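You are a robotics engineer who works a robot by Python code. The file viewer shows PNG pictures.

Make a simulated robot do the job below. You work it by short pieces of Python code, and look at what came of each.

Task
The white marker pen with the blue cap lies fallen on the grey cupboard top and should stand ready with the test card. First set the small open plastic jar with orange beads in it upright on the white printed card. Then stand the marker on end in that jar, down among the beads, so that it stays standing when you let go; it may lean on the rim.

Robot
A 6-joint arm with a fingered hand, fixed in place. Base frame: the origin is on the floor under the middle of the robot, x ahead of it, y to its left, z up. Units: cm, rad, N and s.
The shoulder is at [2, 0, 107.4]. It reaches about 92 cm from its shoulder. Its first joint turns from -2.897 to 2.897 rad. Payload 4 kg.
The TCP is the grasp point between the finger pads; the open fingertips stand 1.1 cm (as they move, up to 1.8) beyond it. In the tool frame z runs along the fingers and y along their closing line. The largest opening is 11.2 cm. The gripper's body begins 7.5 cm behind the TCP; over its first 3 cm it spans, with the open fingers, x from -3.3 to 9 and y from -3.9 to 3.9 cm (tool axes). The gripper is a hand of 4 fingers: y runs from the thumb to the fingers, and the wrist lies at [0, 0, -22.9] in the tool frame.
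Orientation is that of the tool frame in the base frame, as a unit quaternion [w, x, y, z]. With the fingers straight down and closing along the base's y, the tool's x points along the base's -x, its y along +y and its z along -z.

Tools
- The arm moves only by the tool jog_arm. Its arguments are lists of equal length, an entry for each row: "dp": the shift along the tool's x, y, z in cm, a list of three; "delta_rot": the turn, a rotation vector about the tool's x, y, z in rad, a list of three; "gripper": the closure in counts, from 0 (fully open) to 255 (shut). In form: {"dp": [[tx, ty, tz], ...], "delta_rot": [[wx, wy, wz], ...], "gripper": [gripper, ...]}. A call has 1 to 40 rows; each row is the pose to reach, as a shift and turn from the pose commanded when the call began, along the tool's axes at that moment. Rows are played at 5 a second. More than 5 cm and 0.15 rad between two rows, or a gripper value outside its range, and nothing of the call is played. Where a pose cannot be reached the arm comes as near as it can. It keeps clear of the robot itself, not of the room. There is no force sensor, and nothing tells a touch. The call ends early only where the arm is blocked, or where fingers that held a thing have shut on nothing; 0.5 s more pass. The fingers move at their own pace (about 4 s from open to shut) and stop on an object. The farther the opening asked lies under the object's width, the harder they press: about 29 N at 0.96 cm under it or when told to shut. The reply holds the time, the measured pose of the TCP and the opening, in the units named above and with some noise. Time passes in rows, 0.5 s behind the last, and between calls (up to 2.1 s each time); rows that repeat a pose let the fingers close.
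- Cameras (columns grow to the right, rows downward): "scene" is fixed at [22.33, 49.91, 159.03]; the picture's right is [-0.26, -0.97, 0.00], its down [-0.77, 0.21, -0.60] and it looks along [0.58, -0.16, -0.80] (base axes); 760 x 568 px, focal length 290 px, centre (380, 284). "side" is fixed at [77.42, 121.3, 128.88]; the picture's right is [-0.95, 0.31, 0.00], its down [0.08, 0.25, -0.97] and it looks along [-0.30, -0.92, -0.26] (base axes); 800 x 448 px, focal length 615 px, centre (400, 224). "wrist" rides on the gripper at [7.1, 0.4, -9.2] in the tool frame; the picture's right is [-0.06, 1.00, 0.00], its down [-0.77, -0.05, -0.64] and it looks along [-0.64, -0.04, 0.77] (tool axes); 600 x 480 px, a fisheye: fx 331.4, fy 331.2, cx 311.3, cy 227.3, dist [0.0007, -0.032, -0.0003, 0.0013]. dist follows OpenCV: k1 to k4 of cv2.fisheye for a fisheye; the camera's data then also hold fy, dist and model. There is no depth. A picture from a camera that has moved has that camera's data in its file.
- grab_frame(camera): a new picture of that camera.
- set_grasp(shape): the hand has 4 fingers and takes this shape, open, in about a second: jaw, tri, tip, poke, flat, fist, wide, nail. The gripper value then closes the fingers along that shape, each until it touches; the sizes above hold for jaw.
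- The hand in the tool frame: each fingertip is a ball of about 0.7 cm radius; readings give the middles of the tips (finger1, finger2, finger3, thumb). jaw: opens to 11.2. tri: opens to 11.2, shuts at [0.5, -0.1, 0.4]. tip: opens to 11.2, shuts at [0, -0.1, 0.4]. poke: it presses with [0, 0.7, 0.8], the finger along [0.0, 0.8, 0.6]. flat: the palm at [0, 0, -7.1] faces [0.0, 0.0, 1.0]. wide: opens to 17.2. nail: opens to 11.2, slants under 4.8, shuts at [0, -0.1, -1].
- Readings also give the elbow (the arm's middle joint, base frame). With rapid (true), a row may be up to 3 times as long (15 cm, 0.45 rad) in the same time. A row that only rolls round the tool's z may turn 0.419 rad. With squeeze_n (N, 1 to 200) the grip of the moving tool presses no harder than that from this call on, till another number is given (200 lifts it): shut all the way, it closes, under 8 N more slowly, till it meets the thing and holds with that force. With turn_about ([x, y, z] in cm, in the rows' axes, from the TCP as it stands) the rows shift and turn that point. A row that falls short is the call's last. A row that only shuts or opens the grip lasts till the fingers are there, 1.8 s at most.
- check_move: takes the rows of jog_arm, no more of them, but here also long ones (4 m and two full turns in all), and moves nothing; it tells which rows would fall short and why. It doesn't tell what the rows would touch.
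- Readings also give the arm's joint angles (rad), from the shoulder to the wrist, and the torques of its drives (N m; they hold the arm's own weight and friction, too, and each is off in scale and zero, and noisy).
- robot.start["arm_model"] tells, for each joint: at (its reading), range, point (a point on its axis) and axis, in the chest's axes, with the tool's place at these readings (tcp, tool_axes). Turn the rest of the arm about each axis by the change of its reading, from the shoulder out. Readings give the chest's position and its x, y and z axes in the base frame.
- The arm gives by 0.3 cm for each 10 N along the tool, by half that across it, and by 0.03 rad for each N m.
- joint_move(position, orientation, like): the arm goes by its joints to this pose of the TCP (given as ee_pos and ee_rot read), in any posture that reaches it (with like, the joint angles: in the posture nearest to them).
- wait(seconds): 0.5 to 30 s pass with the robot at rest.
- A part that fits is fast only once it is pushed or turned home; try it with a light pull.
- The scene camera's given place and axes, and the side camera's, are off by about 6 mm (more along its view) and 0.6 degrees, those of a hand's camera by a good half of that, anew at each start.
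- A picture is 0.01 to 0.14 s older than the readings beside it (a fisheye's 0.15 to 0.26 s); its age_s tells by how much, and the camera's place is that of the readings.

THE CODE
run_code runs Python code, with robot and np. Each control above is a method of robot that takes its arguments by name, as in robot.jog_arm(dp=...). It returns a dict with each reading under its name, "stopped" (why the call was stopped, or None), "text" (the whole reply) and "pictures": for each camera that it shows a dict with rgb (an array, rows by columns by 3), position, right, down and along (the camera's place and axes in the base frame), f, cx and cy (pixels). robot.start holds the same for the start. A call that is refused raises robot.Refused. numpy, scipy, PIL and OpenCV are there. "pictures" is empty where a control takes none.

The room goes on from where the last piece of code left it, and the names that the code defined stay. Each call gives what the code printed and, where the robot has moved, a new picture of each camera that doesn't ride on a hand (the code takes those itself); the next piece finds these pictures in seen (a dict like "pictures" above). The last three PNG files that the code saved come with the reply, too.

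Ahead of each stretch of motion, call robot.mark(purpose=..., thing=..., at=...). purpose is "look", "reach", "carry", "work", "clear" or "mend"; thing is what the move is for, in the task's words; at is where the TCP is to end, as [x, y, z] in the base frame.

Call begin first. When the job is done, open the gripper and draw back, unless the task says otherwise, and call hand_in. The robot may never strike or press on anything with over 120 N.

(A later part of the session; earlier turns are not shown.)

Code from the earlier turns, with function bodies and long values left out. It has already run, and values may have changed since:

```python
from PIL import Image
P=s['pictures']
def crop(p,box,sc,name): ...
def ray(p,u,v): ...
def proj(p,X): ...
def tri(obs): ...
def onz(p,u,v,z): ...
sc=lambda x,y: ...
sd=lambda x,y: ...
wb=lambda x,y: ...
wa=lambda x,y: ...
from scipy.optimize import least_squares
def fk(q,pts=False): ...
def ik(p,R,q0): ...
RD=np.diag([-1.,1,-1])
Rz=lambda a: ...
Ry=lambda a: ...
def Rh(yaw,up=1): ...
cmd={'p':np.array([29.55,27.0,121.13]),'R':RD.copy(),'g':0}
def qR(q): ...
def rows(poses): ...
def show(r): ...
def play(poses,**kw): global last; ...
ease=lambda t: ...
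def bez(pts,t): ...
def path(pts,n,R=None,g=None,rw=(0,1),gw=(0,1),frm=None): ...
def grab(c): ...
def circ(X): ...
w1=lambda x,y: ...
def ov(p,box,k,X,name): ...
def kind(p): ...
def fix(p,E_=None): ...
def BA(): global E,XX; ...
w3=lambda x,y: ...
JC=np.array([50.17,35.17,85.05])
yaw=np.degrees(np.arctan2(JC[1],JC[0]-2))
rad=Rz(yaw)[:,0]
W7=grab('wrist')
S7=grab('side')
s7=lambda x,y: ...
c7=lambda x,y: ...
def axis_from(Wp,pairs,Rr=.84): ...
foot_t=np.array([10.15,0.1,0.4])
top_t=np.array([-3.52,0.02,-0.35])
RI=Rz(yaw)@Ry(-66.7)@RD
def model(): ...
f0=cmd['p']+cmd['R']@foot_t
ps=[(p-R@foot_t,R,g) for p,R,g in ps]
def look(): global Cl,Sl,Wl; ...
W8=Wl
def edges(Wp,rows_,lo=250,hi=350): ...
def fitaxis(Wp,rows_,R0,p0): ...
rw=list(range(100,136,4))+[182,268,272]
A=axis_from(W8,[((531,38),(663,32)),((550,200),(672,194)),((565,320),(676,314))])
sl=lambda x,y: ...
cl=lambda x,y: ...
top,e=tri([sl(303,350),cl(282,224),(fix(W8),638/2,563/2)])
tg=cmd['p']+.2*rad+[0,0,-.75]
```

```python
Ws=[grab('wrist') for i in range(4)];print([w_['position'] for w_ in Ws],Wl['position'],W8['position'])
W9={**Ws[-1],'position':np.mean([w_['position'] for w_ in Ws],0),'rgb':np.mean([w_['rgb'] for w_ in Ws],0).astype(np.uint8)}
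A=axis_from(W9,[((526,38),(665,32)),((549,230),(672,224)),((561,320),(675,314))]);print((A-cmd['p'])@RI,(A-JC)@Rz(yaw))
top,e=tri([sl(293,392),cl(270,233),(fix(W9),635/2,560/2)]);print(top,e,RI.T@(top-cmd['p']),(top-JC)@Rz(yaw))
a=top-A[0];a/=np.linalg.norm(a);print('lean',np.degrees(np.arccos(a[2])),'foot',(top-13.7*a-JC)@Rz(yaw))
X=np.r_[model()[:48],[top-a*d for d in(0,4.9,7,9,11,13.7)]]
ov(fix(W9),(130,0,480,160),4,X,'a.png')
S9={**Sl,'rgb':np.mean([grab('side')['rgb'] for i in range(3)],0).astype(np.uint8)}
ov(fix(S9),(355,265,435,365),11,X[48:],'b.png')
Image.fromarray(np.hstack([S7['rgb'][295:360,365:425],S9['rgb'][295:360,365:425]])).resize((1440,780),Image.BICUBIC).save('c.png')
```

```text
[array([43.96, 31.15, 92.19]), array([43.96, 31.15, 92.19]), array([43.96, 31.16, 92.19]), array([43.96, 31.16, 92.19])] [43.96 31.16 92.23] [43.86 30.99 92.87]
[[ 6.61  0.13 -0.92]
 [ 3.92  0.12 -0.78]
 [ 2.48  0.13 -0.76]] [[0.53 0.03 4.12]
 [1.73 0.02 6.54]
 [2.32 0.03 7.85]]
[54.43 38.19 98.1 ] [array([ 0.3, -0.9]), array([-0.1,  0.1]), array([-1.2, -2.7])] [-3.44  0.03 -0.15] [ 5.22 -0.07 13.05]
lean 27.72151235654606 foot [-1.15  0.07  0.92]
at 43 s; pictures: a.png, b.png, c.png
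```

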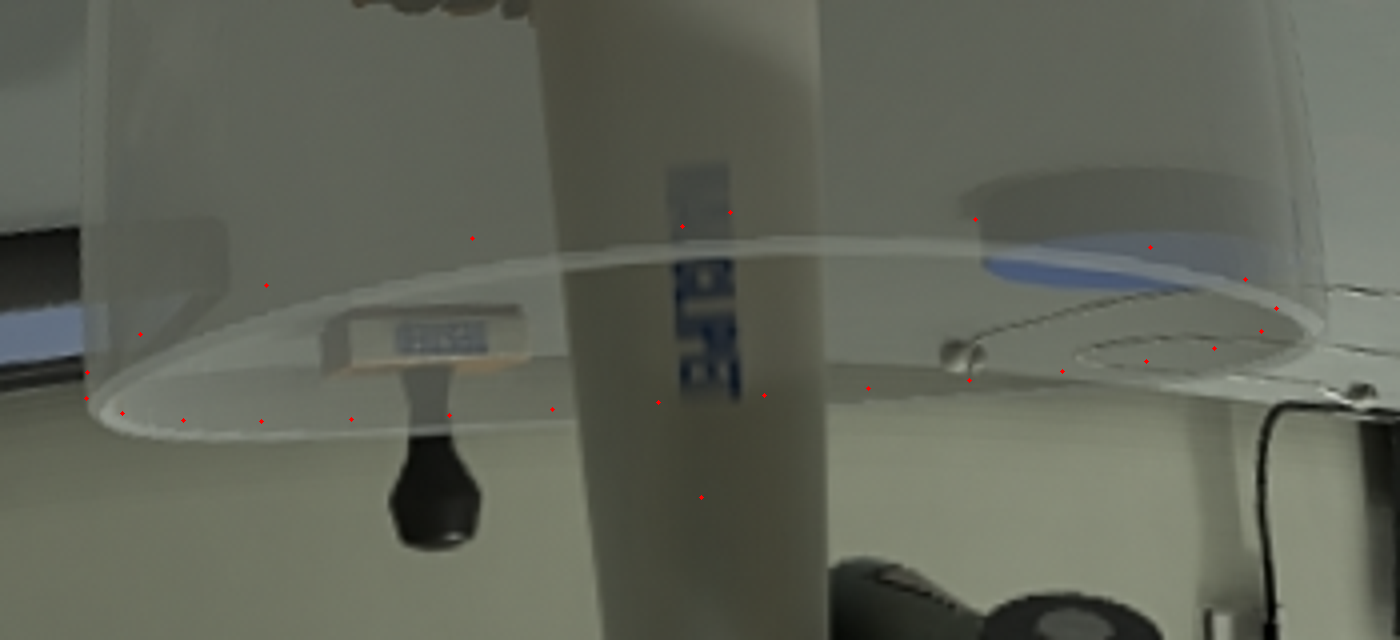

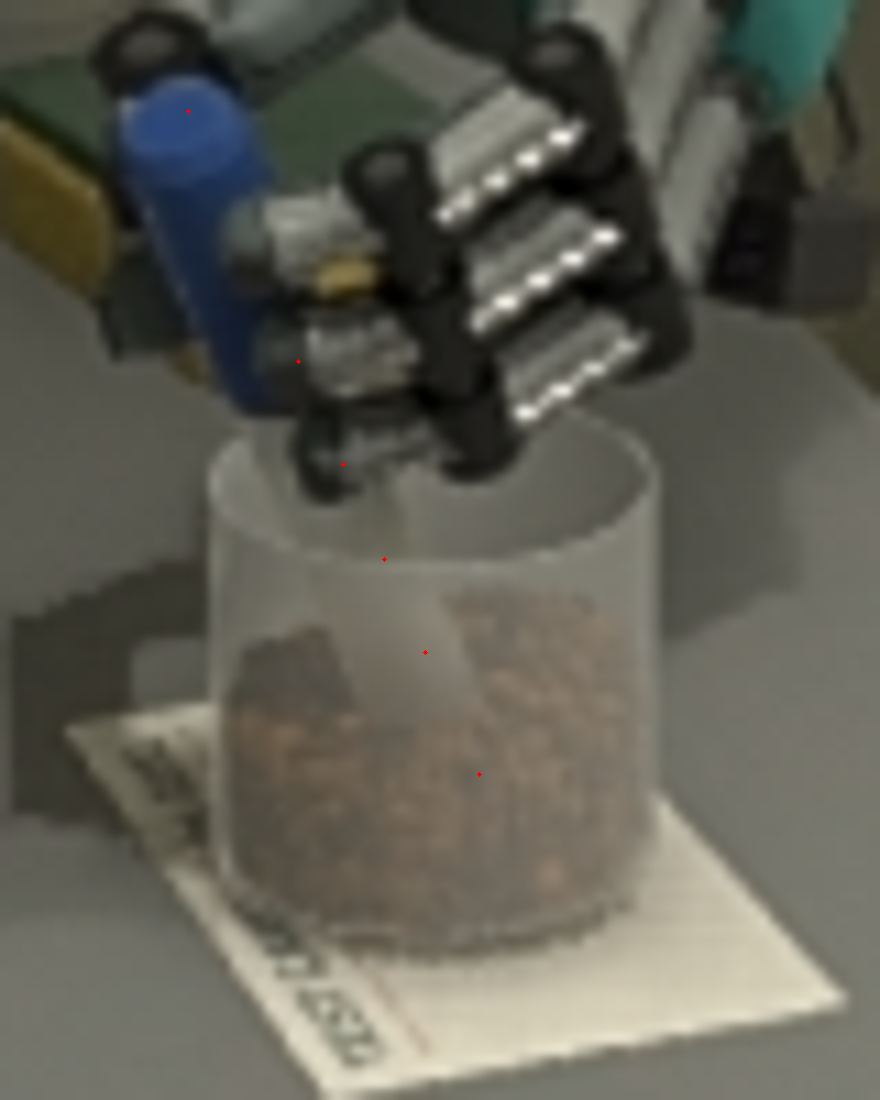

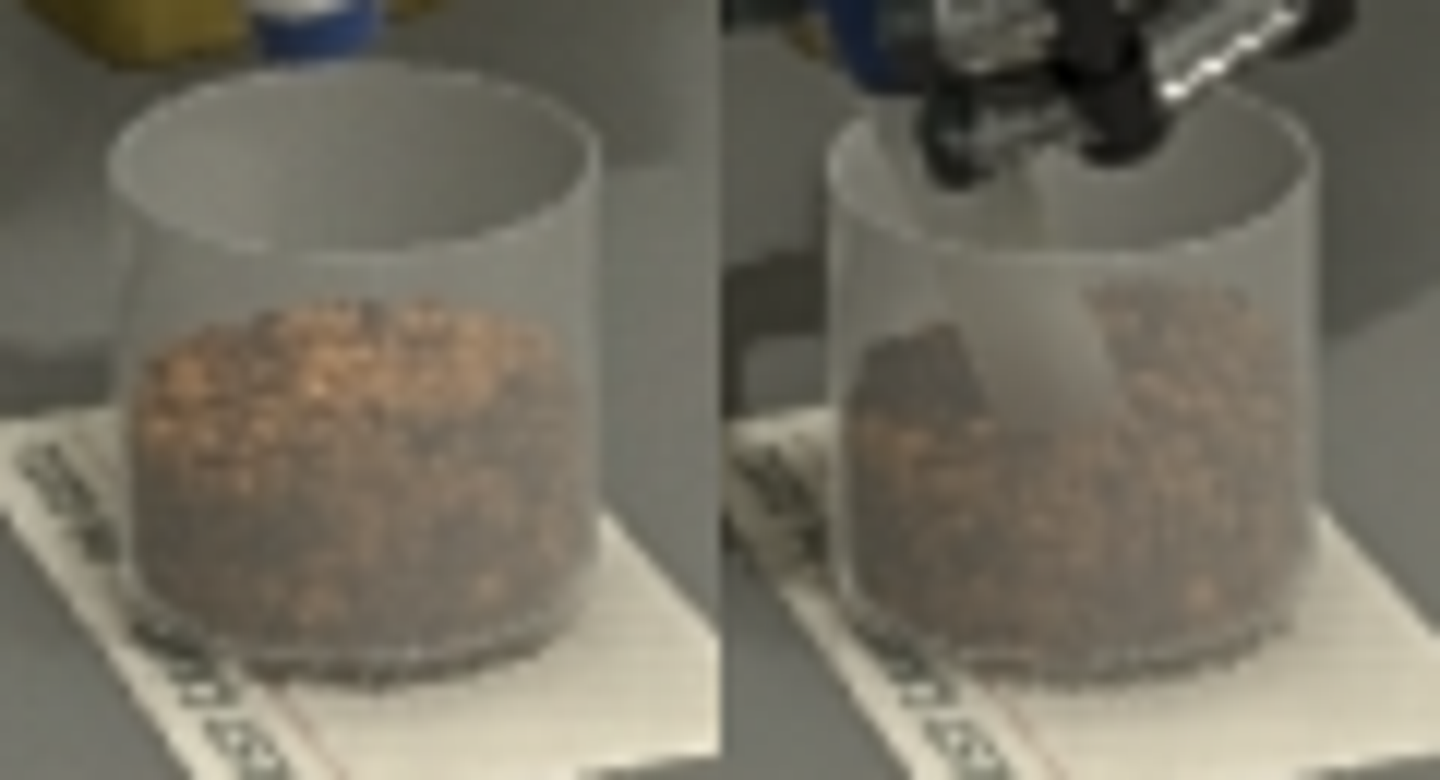

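```python
RI=Rz(yaw)@Ry(-74)@RD
tg=cmd['p']+[0,0,.25]
robot.mark(purpose='work',thing='white marker pen with the blue cap',at=tg.round(1).tolist())
r=play(path([tg],7,R=RI))
look()
```

```text
{'stopped': None, 'time': 44.7, 'ee_pos': [53.34, 37.54, 95.12], 'ee_rot': [0.572, -0.248, 0.759, 0.189], 'width': 1.43, 'fingertips': [[1.95, 1.13, 0.32], [-0.04, 1.19, 0.38], [-1.93, 1.18, 0.22], [-0.03, -1.3, 0.21]], 'joint angles': [-0.62, 0.853, 0.0, 2.08, -0.03, -1.082, -1.599], 'joint torques': [0.5, -24.85, -0.23, -2.59, -0.34, -0.65, -0.02]}
err [-0.12  0.09 -0.01] [0.19 0.06 0.19]
at 47 s; pictures: scene, side, a.png, b.png, c.png
```

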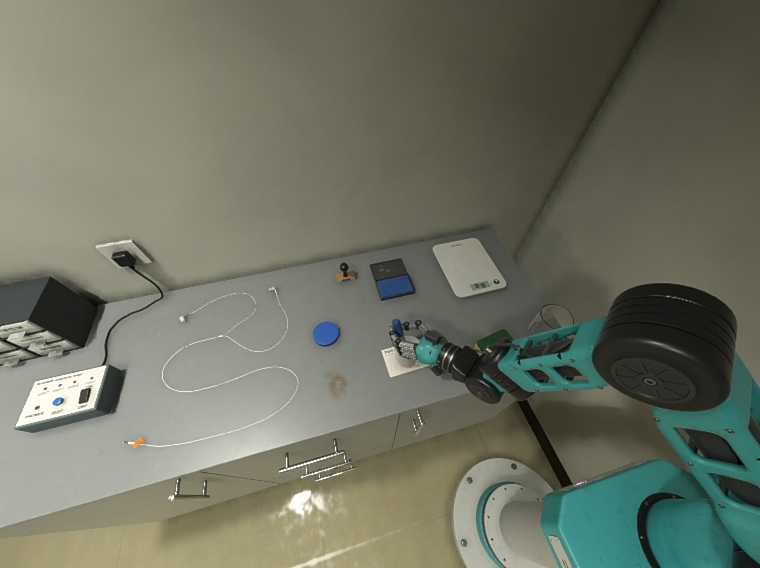

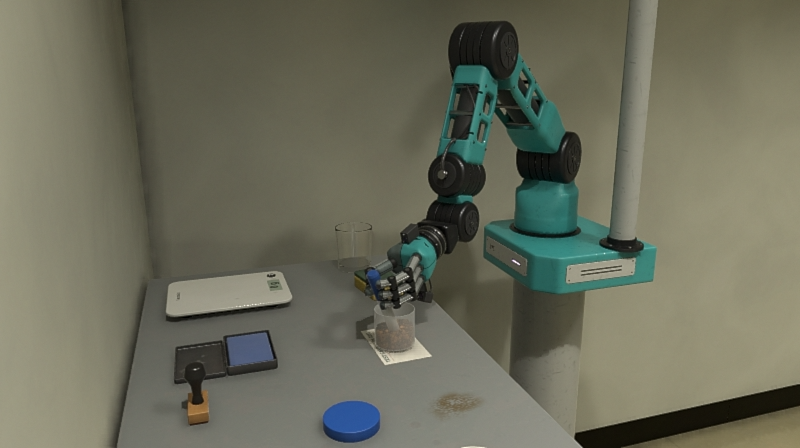

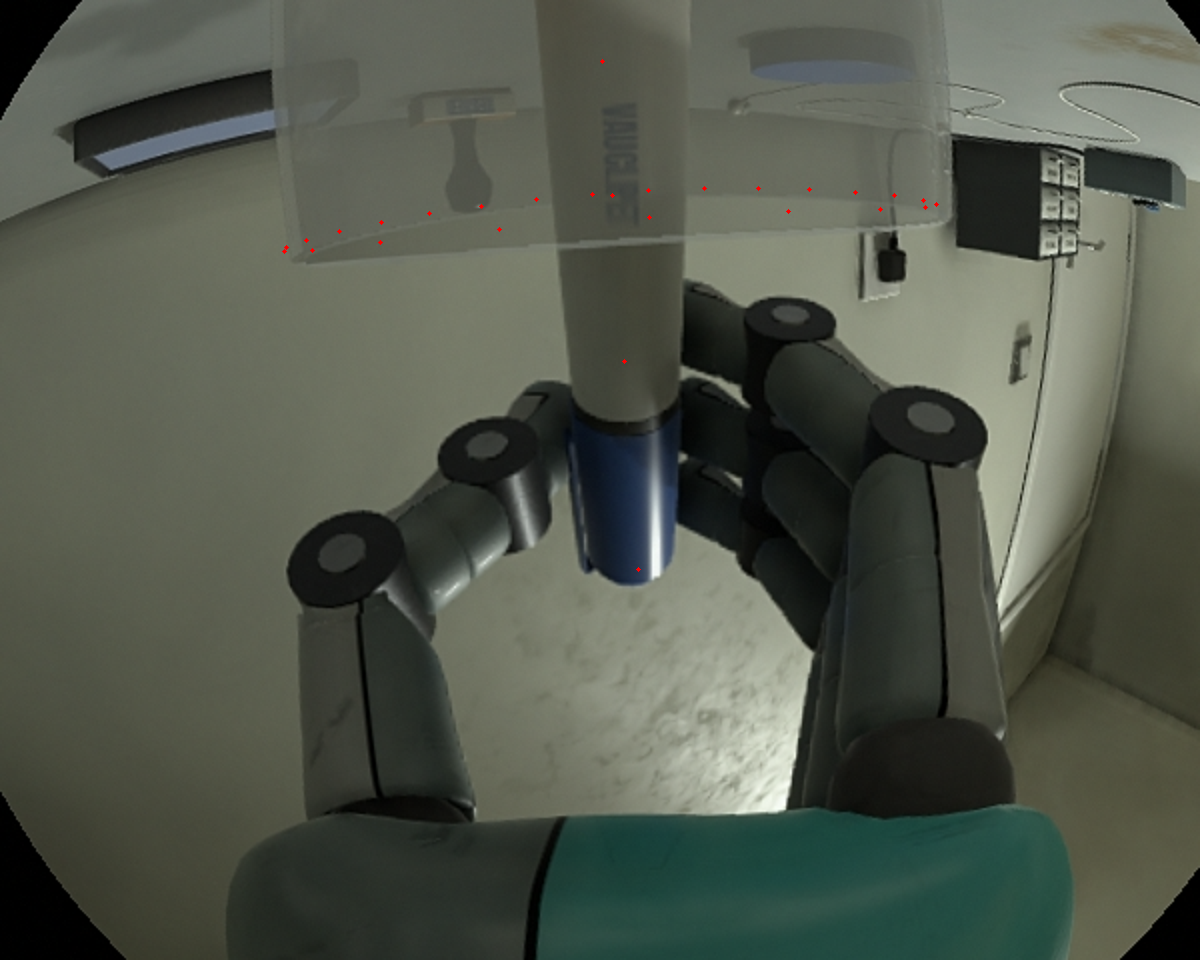

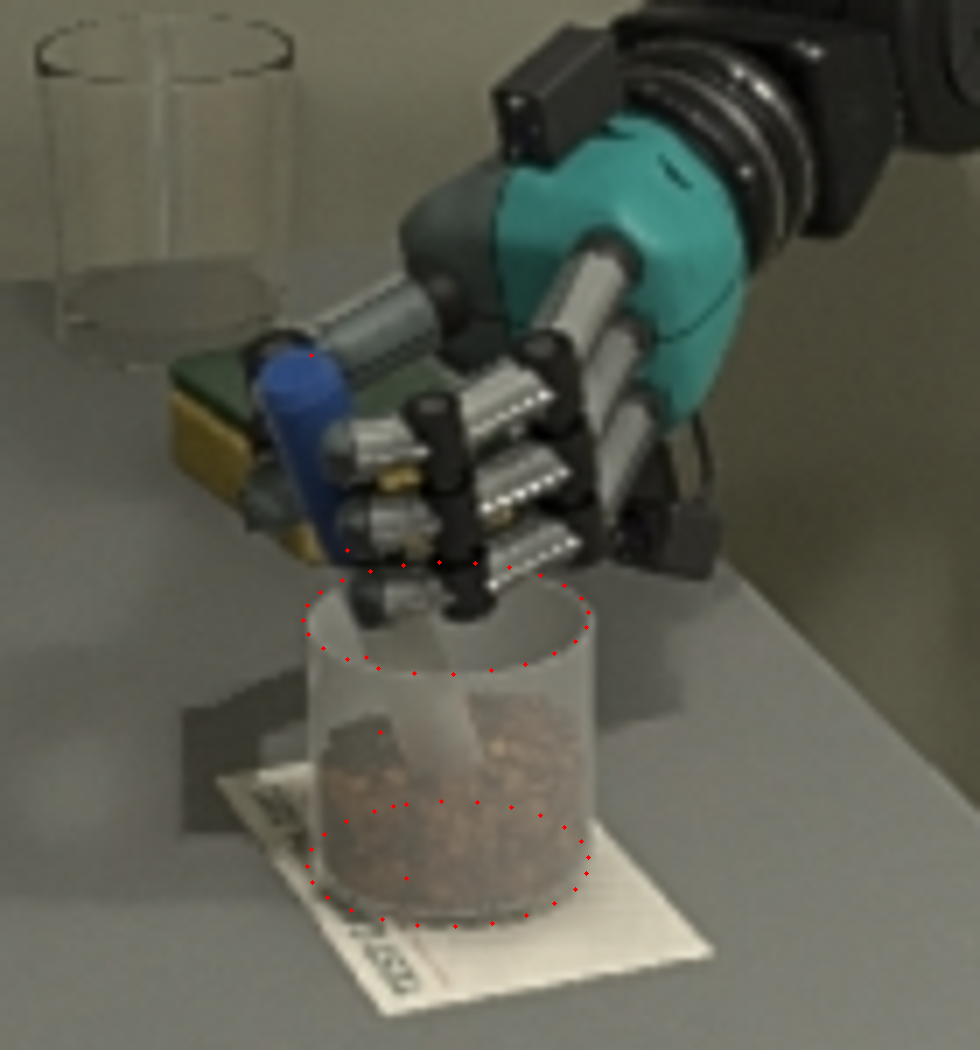

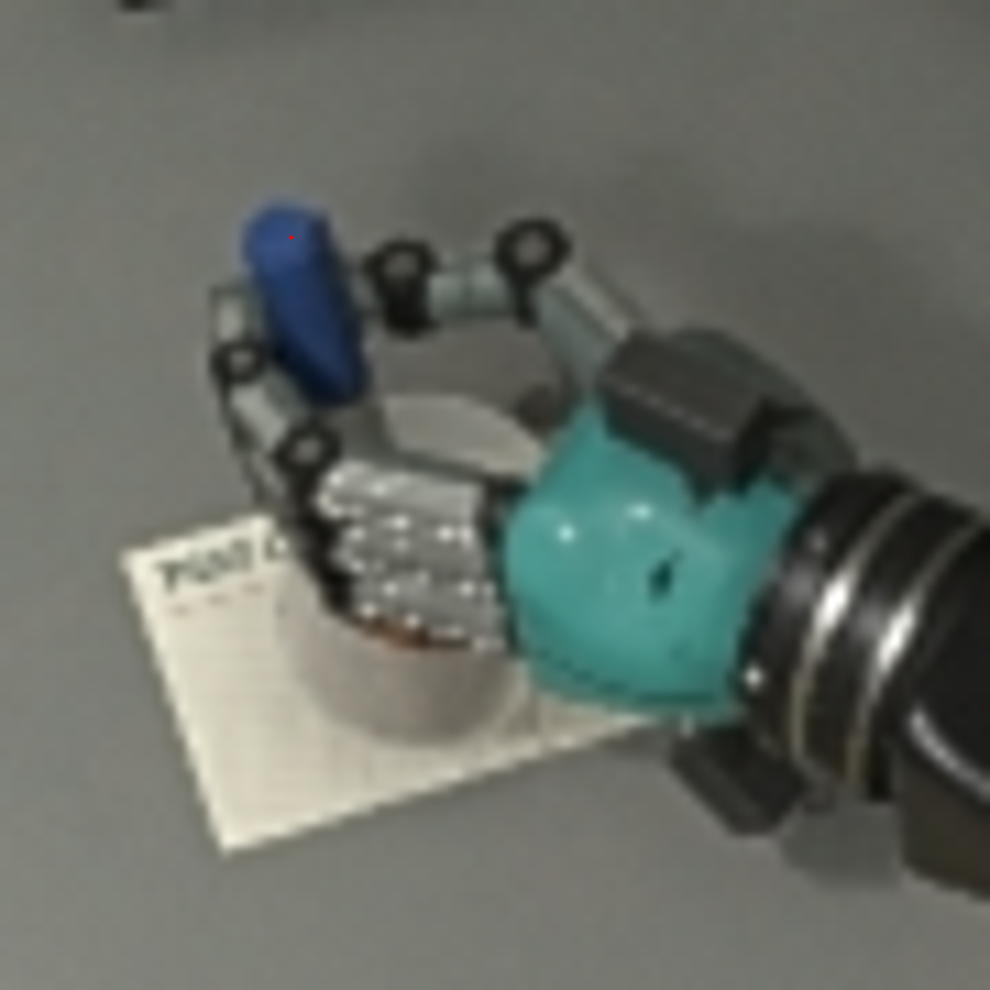

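```python
W10=Wl
A=axis_from(W10,[((538,30),(690,24)),((551,180),(686,174)),((565,330),(683,324))]);print((A-cmd['p'])@RI,(A-JC)@Rz(yaw))
top,e=tri([sl(301,376),cl(284,230)]);print(top,e,RI.T@(top-cmd['p']),(top-JC)@Rz(yaw))
a=top-A[0];a/=np.linalg.norm(a);print('lean',np.degrees(np.arccos(a[2])),'foot',(top-13.7*a-JC)@Rz(yaw))
print('cam',(W10['position']-JC)@Rz(yaw))
X=np.array([top-a*d for d in(0,4.9,7,9,11,13.7)])
ov(fix(Sl),(355,265,440,365),11,X,'b.png')
```

```text
[[ 6.75  0.28 -1.46]
 [ 4.79  0.19 -1.11]
 [ 2.52  0.12 -0.98]] [[0.74 0.18 3.99]
 [1.61 0.09 5.78]
 [2.36 0.02 7.92]]
[54.29 37.9  98.25] [array([-0.5, -0.2]), array([-0.1,  0.3])] [-3.25 -0.12  0.04] [ 4.94 -0.22 13.2 ]
lean 24.6198930609391 foot [-0.75  0.32  0.74]
cam [-6.8   0.32  5.88]
at 47 s; pictures: b.png
```

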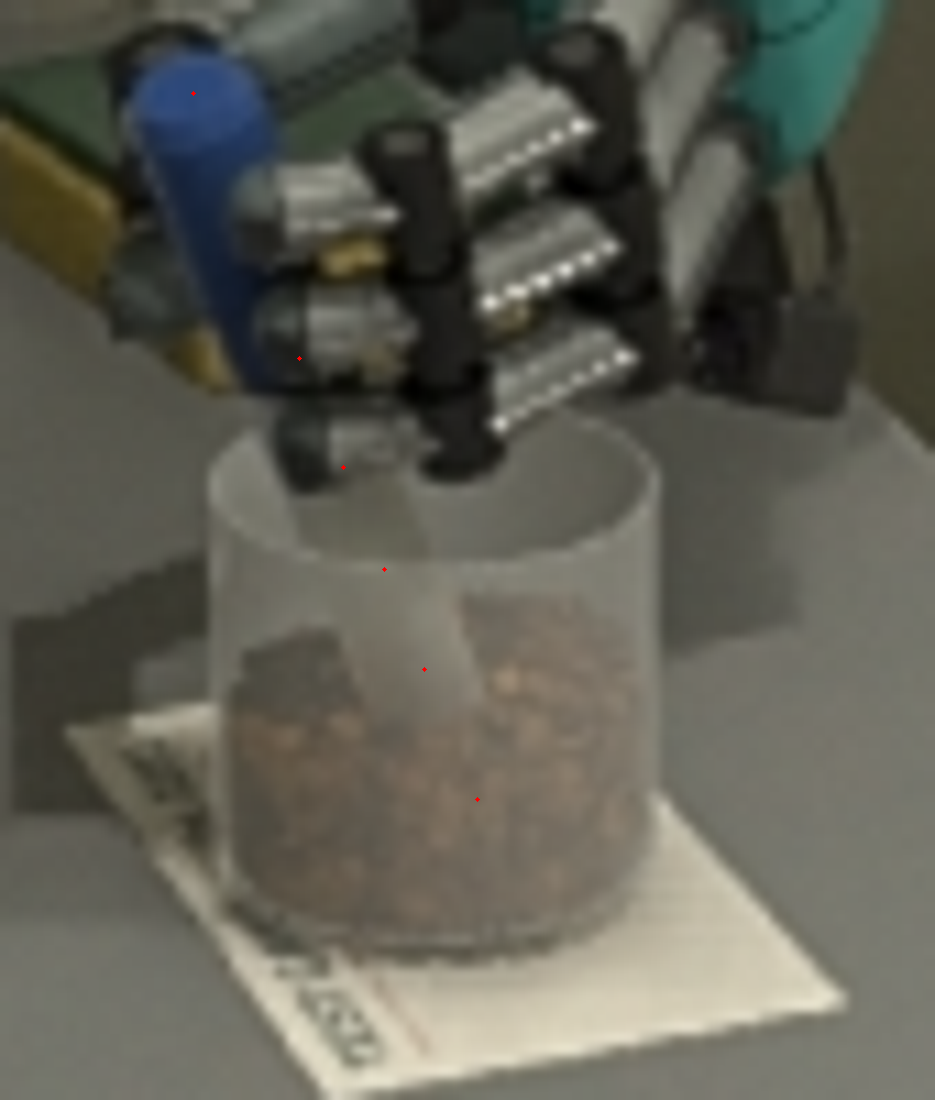

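```python
away=cmd['p']-9*rad+[0,0,12]
robot.mark(purpose='clear',thing='white marker pen with the blue cap',at=away.round(1).tolist())
r=play([(cmd['p'],RI,115)])
look()
```

```text
{'stopped': None, 'time': 48.9, 'ee_pos': [53.35, 37.54, 95.12], 'ee_rot': [0.572, -0.247, 0.759, 0.189], 'width': 6.02, 'fingertips': [[1.88, 3.66, 0.45], [0.06, 3.69, 0.38], [-1.9, 3.7, 0.43], [0.04, -3.73, 0.36]], 'joint angles': [-0.62, 0.853, 0.0, 2.079, -0.03, -1.082, -1.597], 'joint torques': [0.37, -25.26, -0.34, -2.46, -0.13, -0.6, 0.06]}
err [-0.11  0.09 -0.01] [0.25 0.08 0.11]
at 50 s; pictures: scene, side, a.png, b.png, c.png
```

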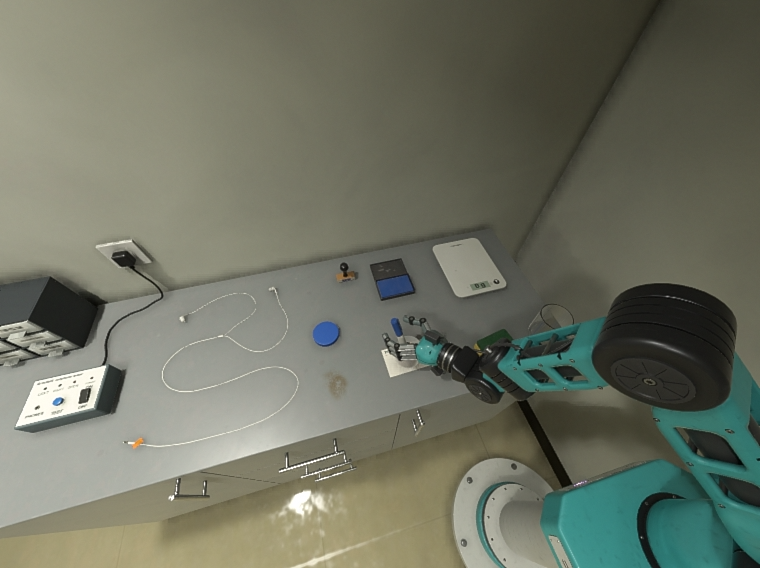

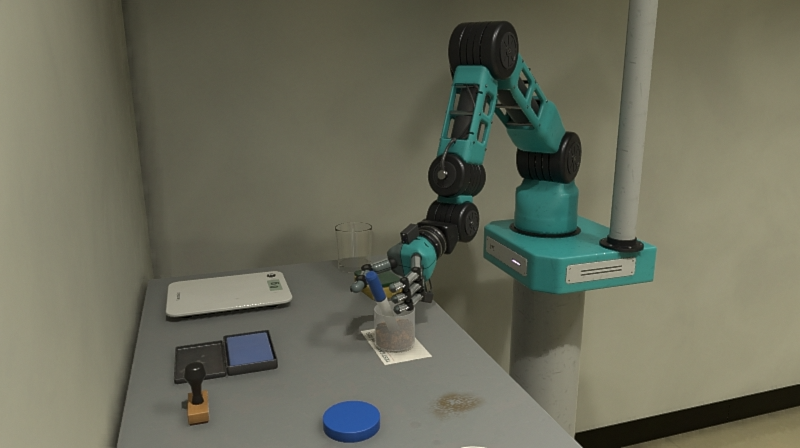

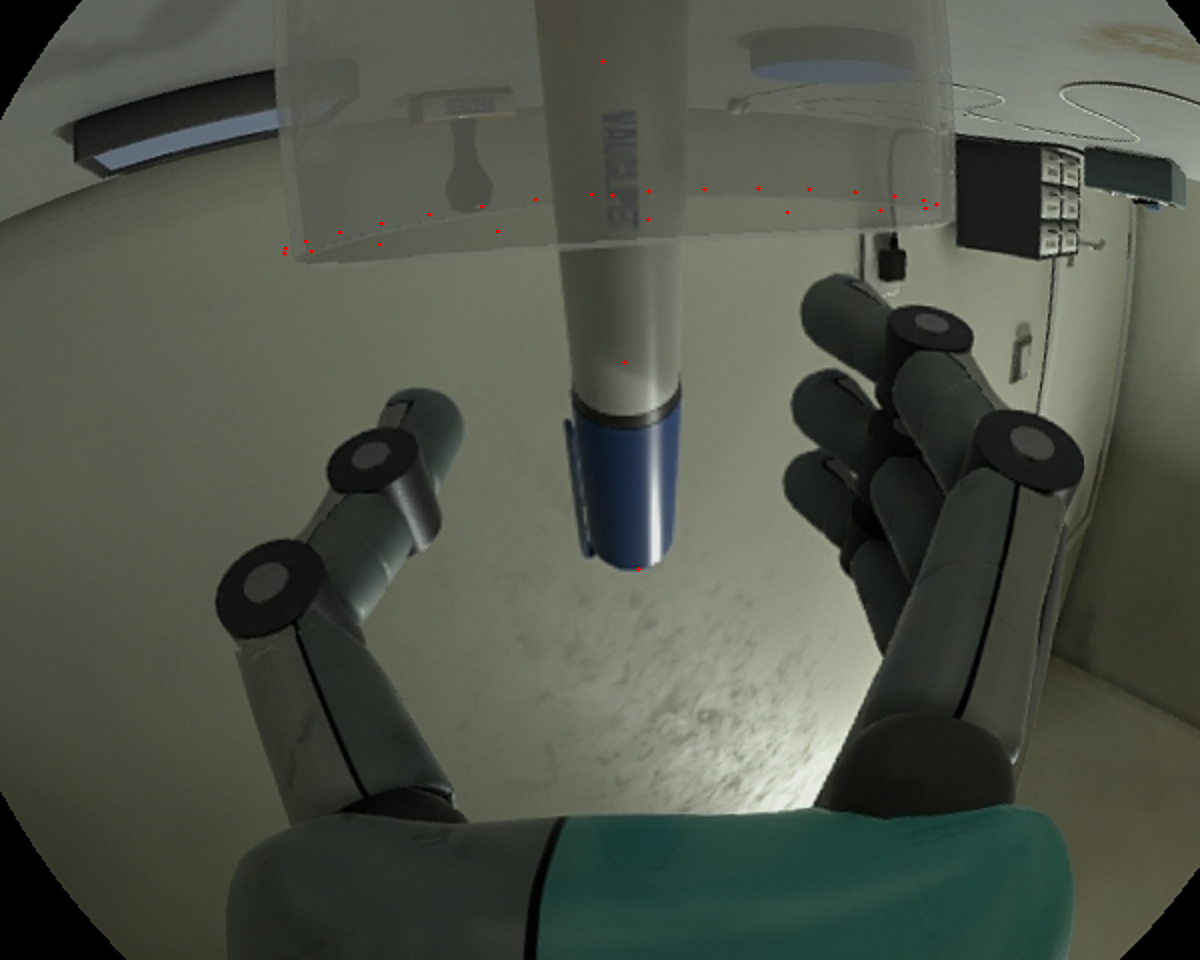

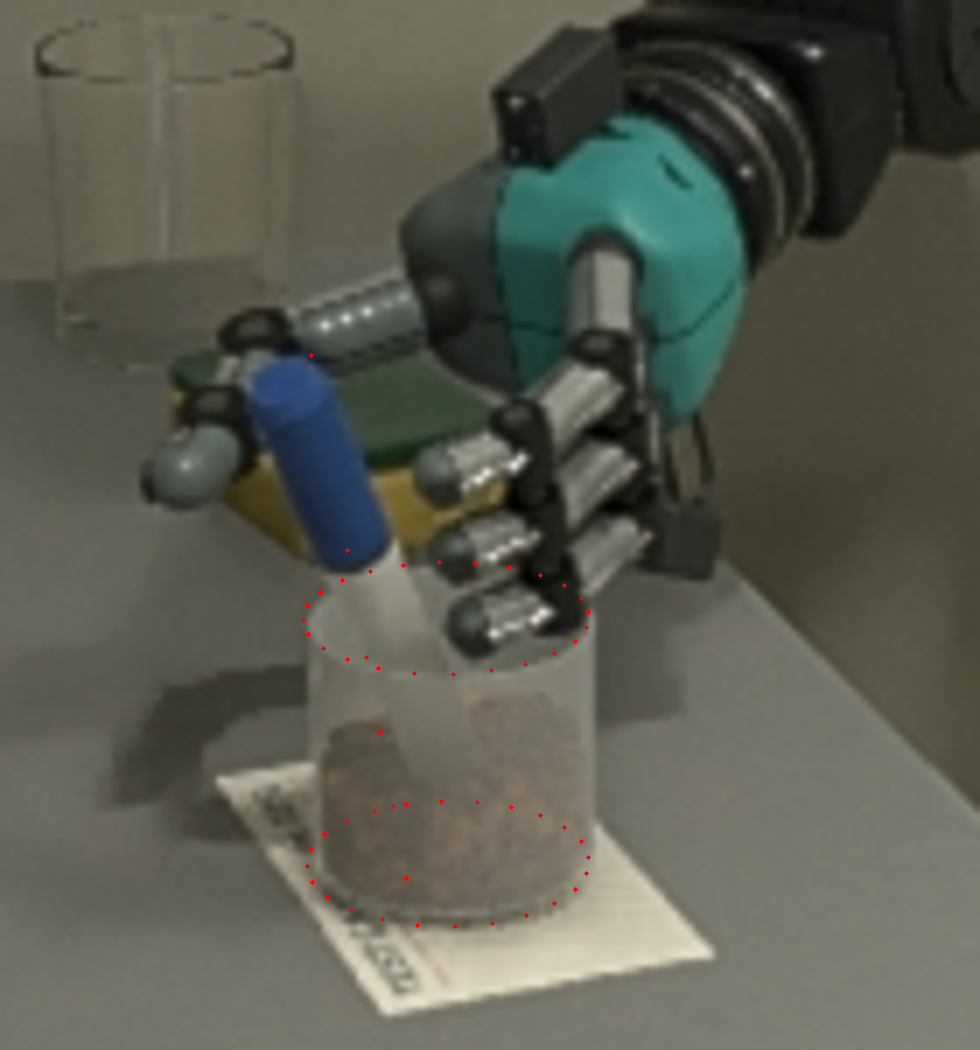

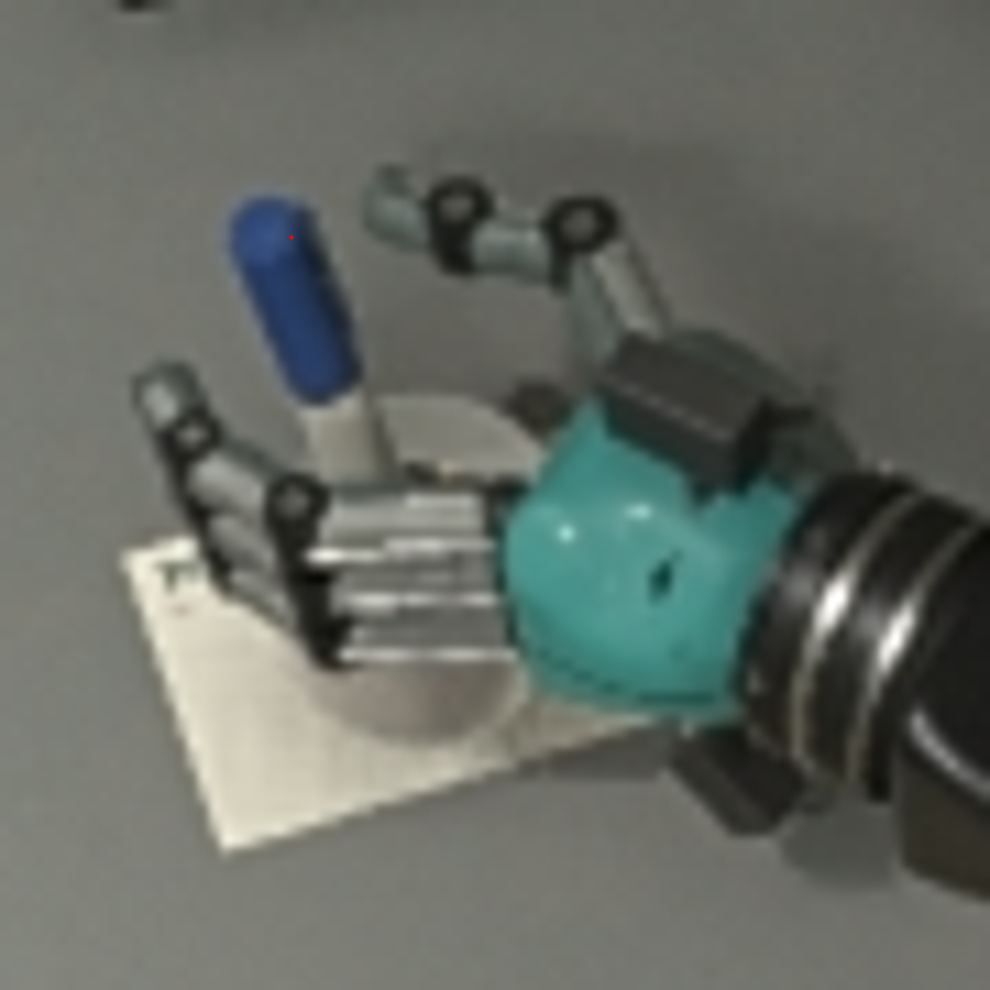

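```python
def capc(Wp):
    g=Wp['rgb'].astype(float)[190:310,270:360];m=(g[...,2]-g[...,0]>15);y,x=np.nonzero(m);return round(x.mean(),2),round(y.mean(),2),m.sum()
print(capc(W10),capc(Wl))
for i in range(8):
    W11=grab('wrist');print(capc(W11))
A=axis_from(Wl,[((537,30),(688,24)),((553,180),(685,174)),((567,330),(681,324))]);print((A-JC)@Rz(yaw))
top,e=tri([sl(291,386),cl(271,226)]);print(top,e,(top-JC)@Rz(yaw))
a=top-A[0];a/=np.linalg.norm(a);print('lean',np.degrees(np.arccos(a[2])),'foot',(top-13.7*a-JC)@Rz(yaw))
ps=path([cmd['p']-5*rad+[0,0,3.5],away],11,R=Rz(yaw)@Ry(-58)@RD,g=0,rw=(.2,1))
print(robot.check_move(**rows(ps))['text'])
crop(W11,(0,0,600,480),2,'a.png')
```

```text
(np.float64(44.91), np.float64(58.11), np.int64(2842)) (np.float64(45.57), np.float64(52.18), np.int64(2645))
(np.float64(45.22), np.float64(52.27), np.int64(2708))
(np.float64(44.88), np.float64(52.13), np.int64(2777))
(np.float64(45.34), np.float64(52.12), np.int64(2706))
(np.float64(45.4), np.float64(52.27), np.int64(2674))
(np.float64(44.74), np.float64(52.13), np.int64(2813))
(np.float64(45.18), np.float64(52.3), np.int64(2705))
(np.float64(44.31), np.float64(52.27), np.int64(2921))
(np.float64(44.53), np.float64(52.26), np.int64(2878))
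[[0.79 0.17 3.97]
 [1.8  0.1  5.78]
 [2.69 0.01 7.99]]
[54.55 38.11 98.11] [array([-0.3, -0.2]), array([-0. ,  0.2])] [ 5.27 -0.21 13.06]
lean 26.29166531458092 foot [-0.78  0.3   0.78]
every row is in reach
fingertips at the last pose, as now bent (base frame): [[43.5, 34.7, 105.3], [44.3, 35.3, 106.9], [45.1, 35.9, 108.5], [48.6, 29.2, 107.0]]
at 50 s; pictures: scene, side, a.png
```

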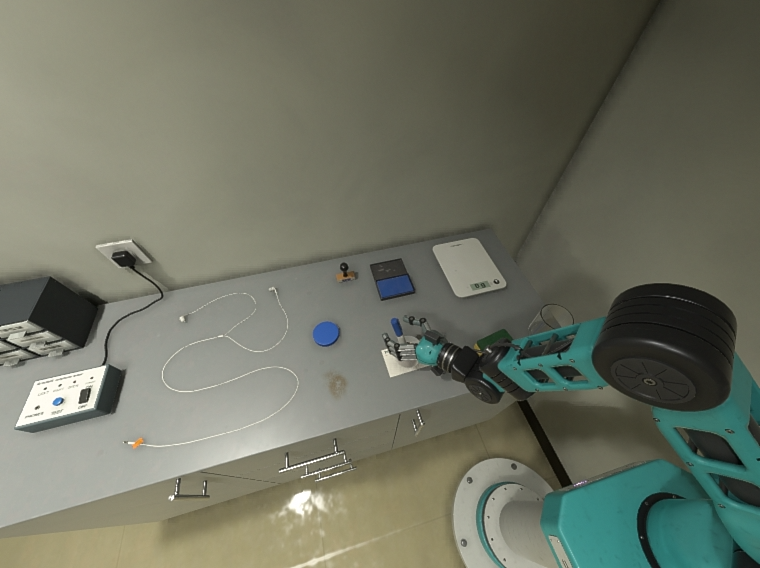

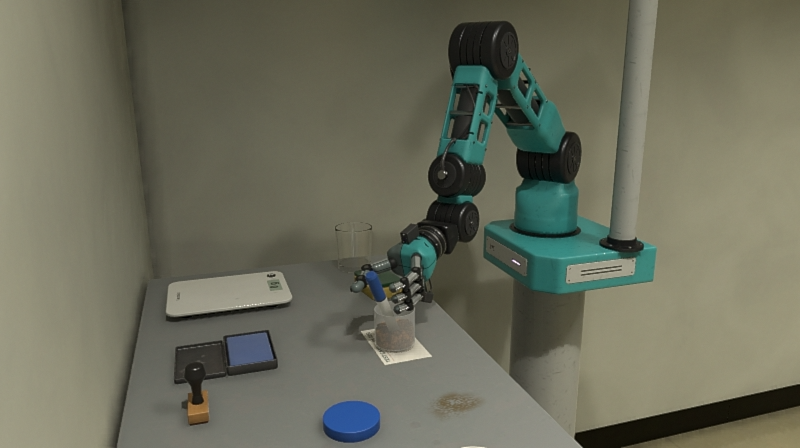

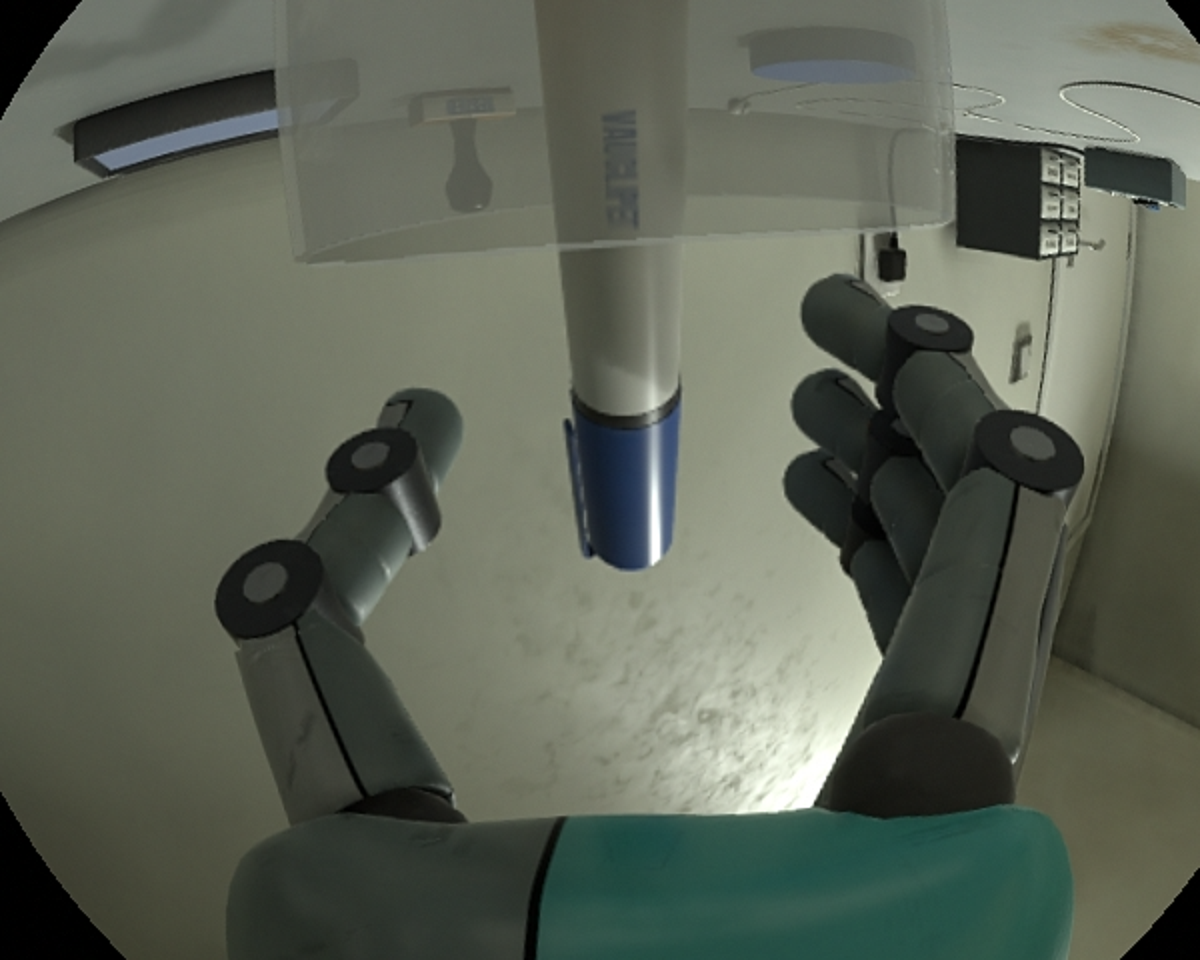

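```python
Sa=Sl
r=play(ps)
Se=grab('side');Ce=grab('scene')
crop(Se,(330,240,470,375),7,'a.png');crop(Ce,(300,220,600,400),4,'b.png')
def caps(p):
    g=p['rgb'].astype(float)[265:305,360:392];m=(g[...,2]-g[...,0]>30);y,x=np.nonzero(m);return x.mean(),y.mean(),m.sum()
print(caps(Sa),caps(Se))
d=np.abs(Se['rgb'].astype(int)-P['side']['rgb'].astype(int)).max(2);Image.fromarray(np.clip(d*4,0,255).astype(np.uint8)[190:,110:560]).resize((1350,774)).save('c.png')
```

```text
{'stopped': None, 'time': 52.4, 'ee_pos': [46.16, 32.07, 107.08], 'ee_rot': [0.461, -0.272, 0.831, 0.153], 'width': 11.07, 'fingertips': [[1.93, 6.13, 0.46], [0.03, 6.23, 0.44], [-1.88, 6.19, 0.48], [0.01, -6.23, 0.41]], 'joint angles': [-0.62, 0.332, 0.0, 2.257, -0.016, -0.463, -1.583], 'joint torques': [0.5, -16.0, 0.01, -4.0, -0.13, -0.6, 0.01]}
err [-0.03 -0.07 -0.05] [0.22 0.03 0.23]
(np.float64(15.156462585034014), np.float64(19.452380952380953), np.int64(294)) (np.float64(14.812925170068027), np.float64(19.3843537414966), np.int64(294))
at 53 s; pictures: scene, side, a.png, b.png, c.png
```

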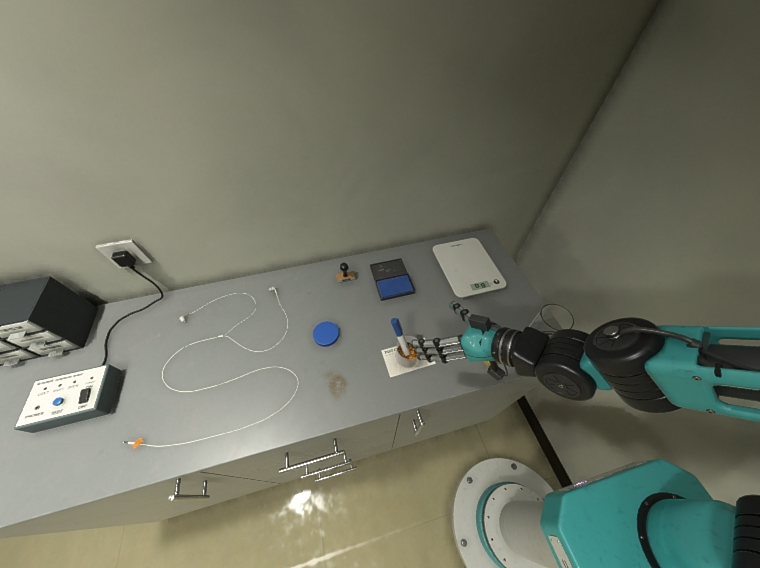

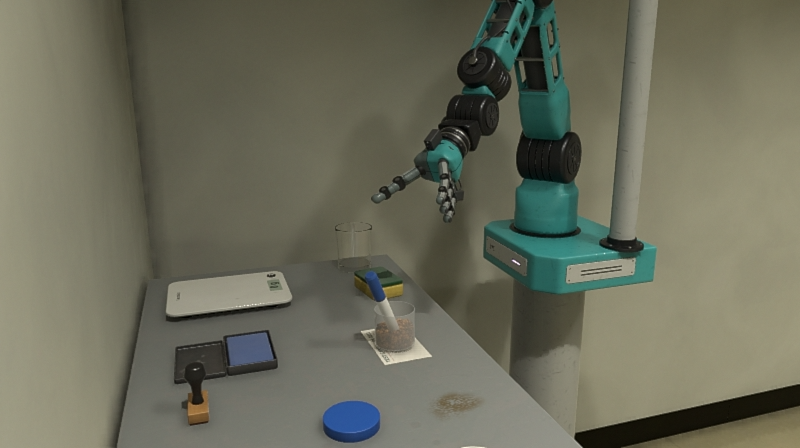

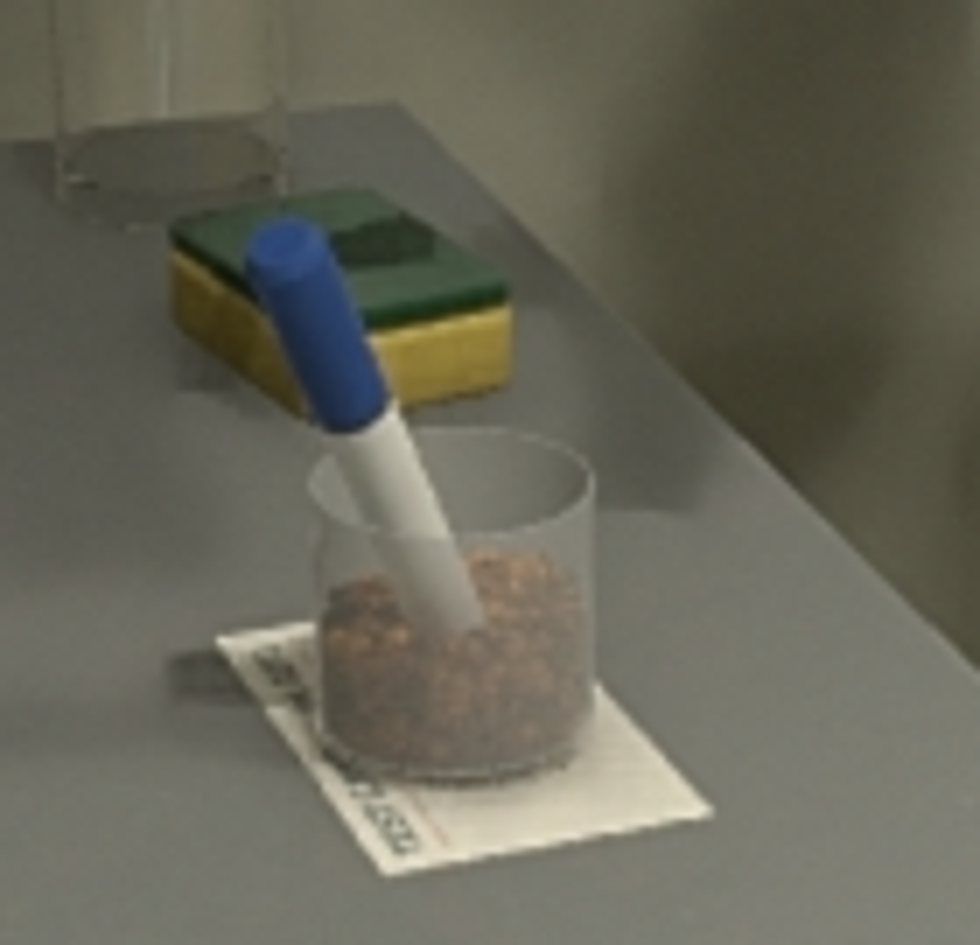

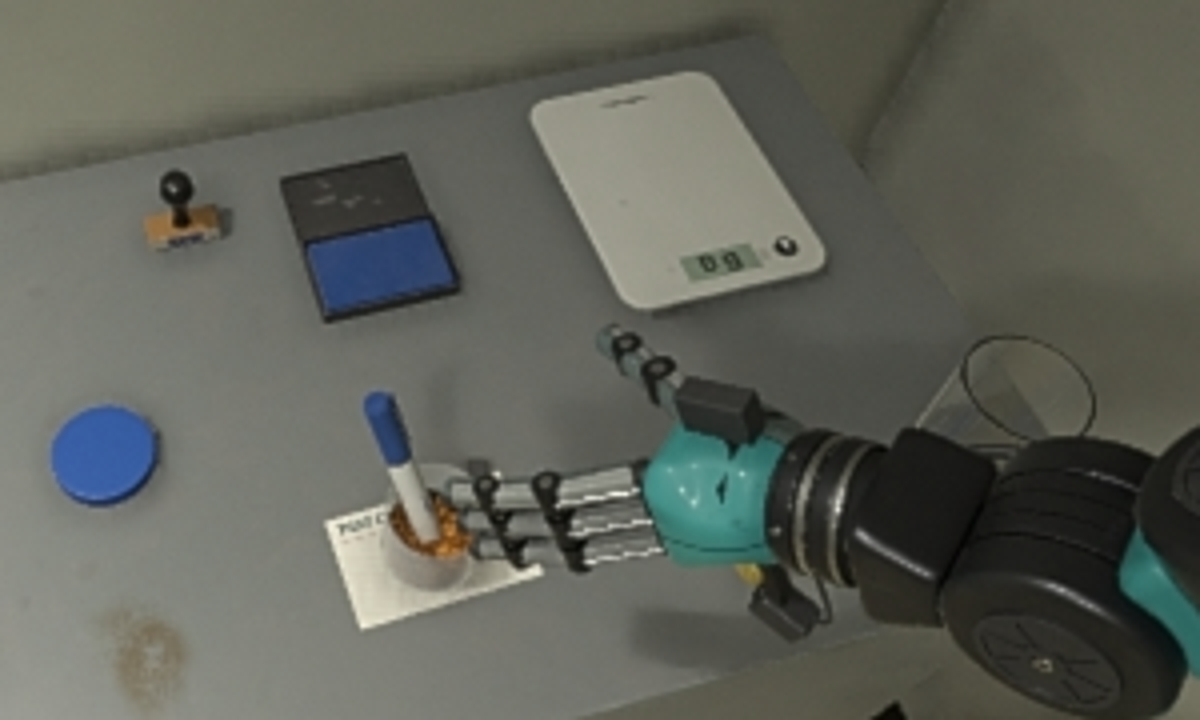

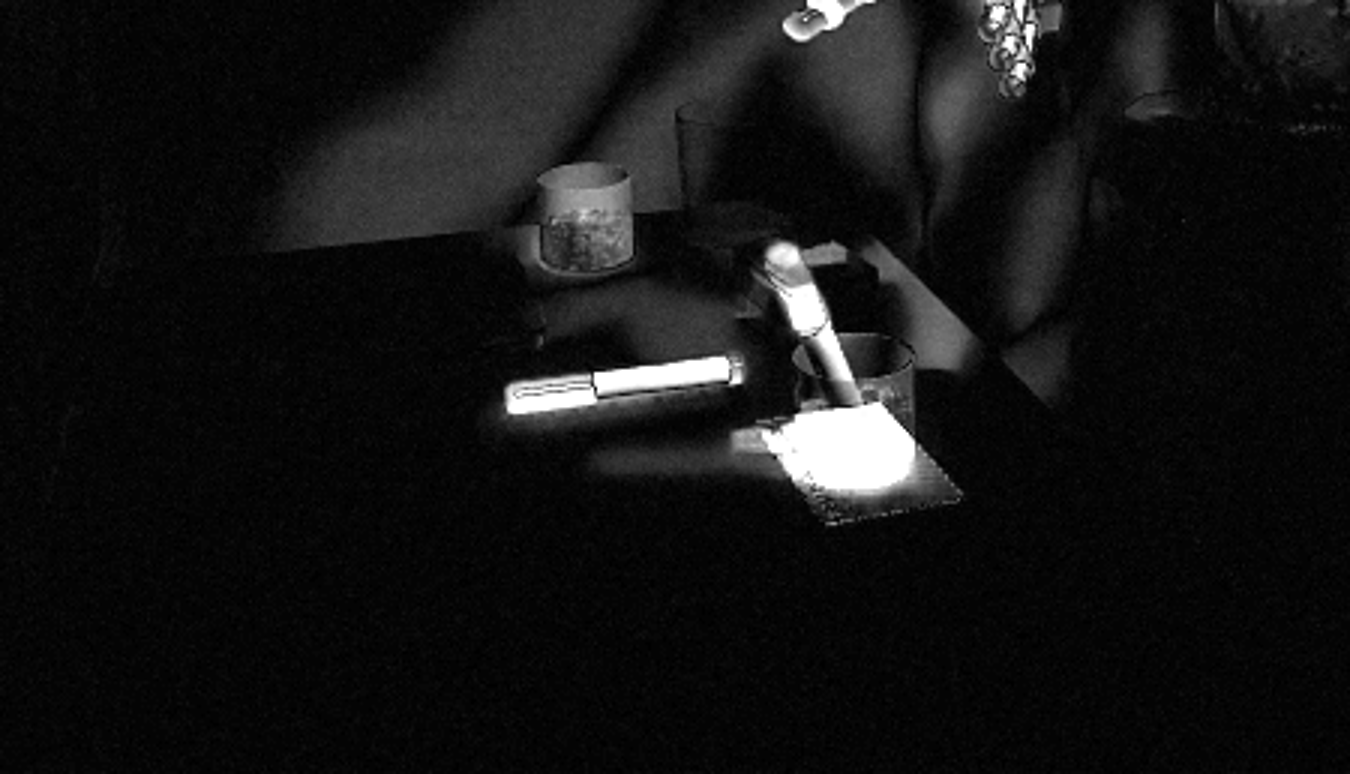

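```python
robot.wait(seconds=6)
Sf=grab('side');print(caps(Se),caps(Sf))
Image.fromarray(np.hstack([Se['rgb'][262:370,352:438],Sf['rgb'][262:370,352:438]])).resize((172*8,108*8),Image.BICUBIC).save('a.png')
```

```text
(np.float64(14.812925170068027), np.float64(19.3843537414966), np.int64(294)) (np.float64(14.803389830508475), np.float64(19.471186440677965), np.int64(295))
at 59 s; pictures: scene, side, a.png
```

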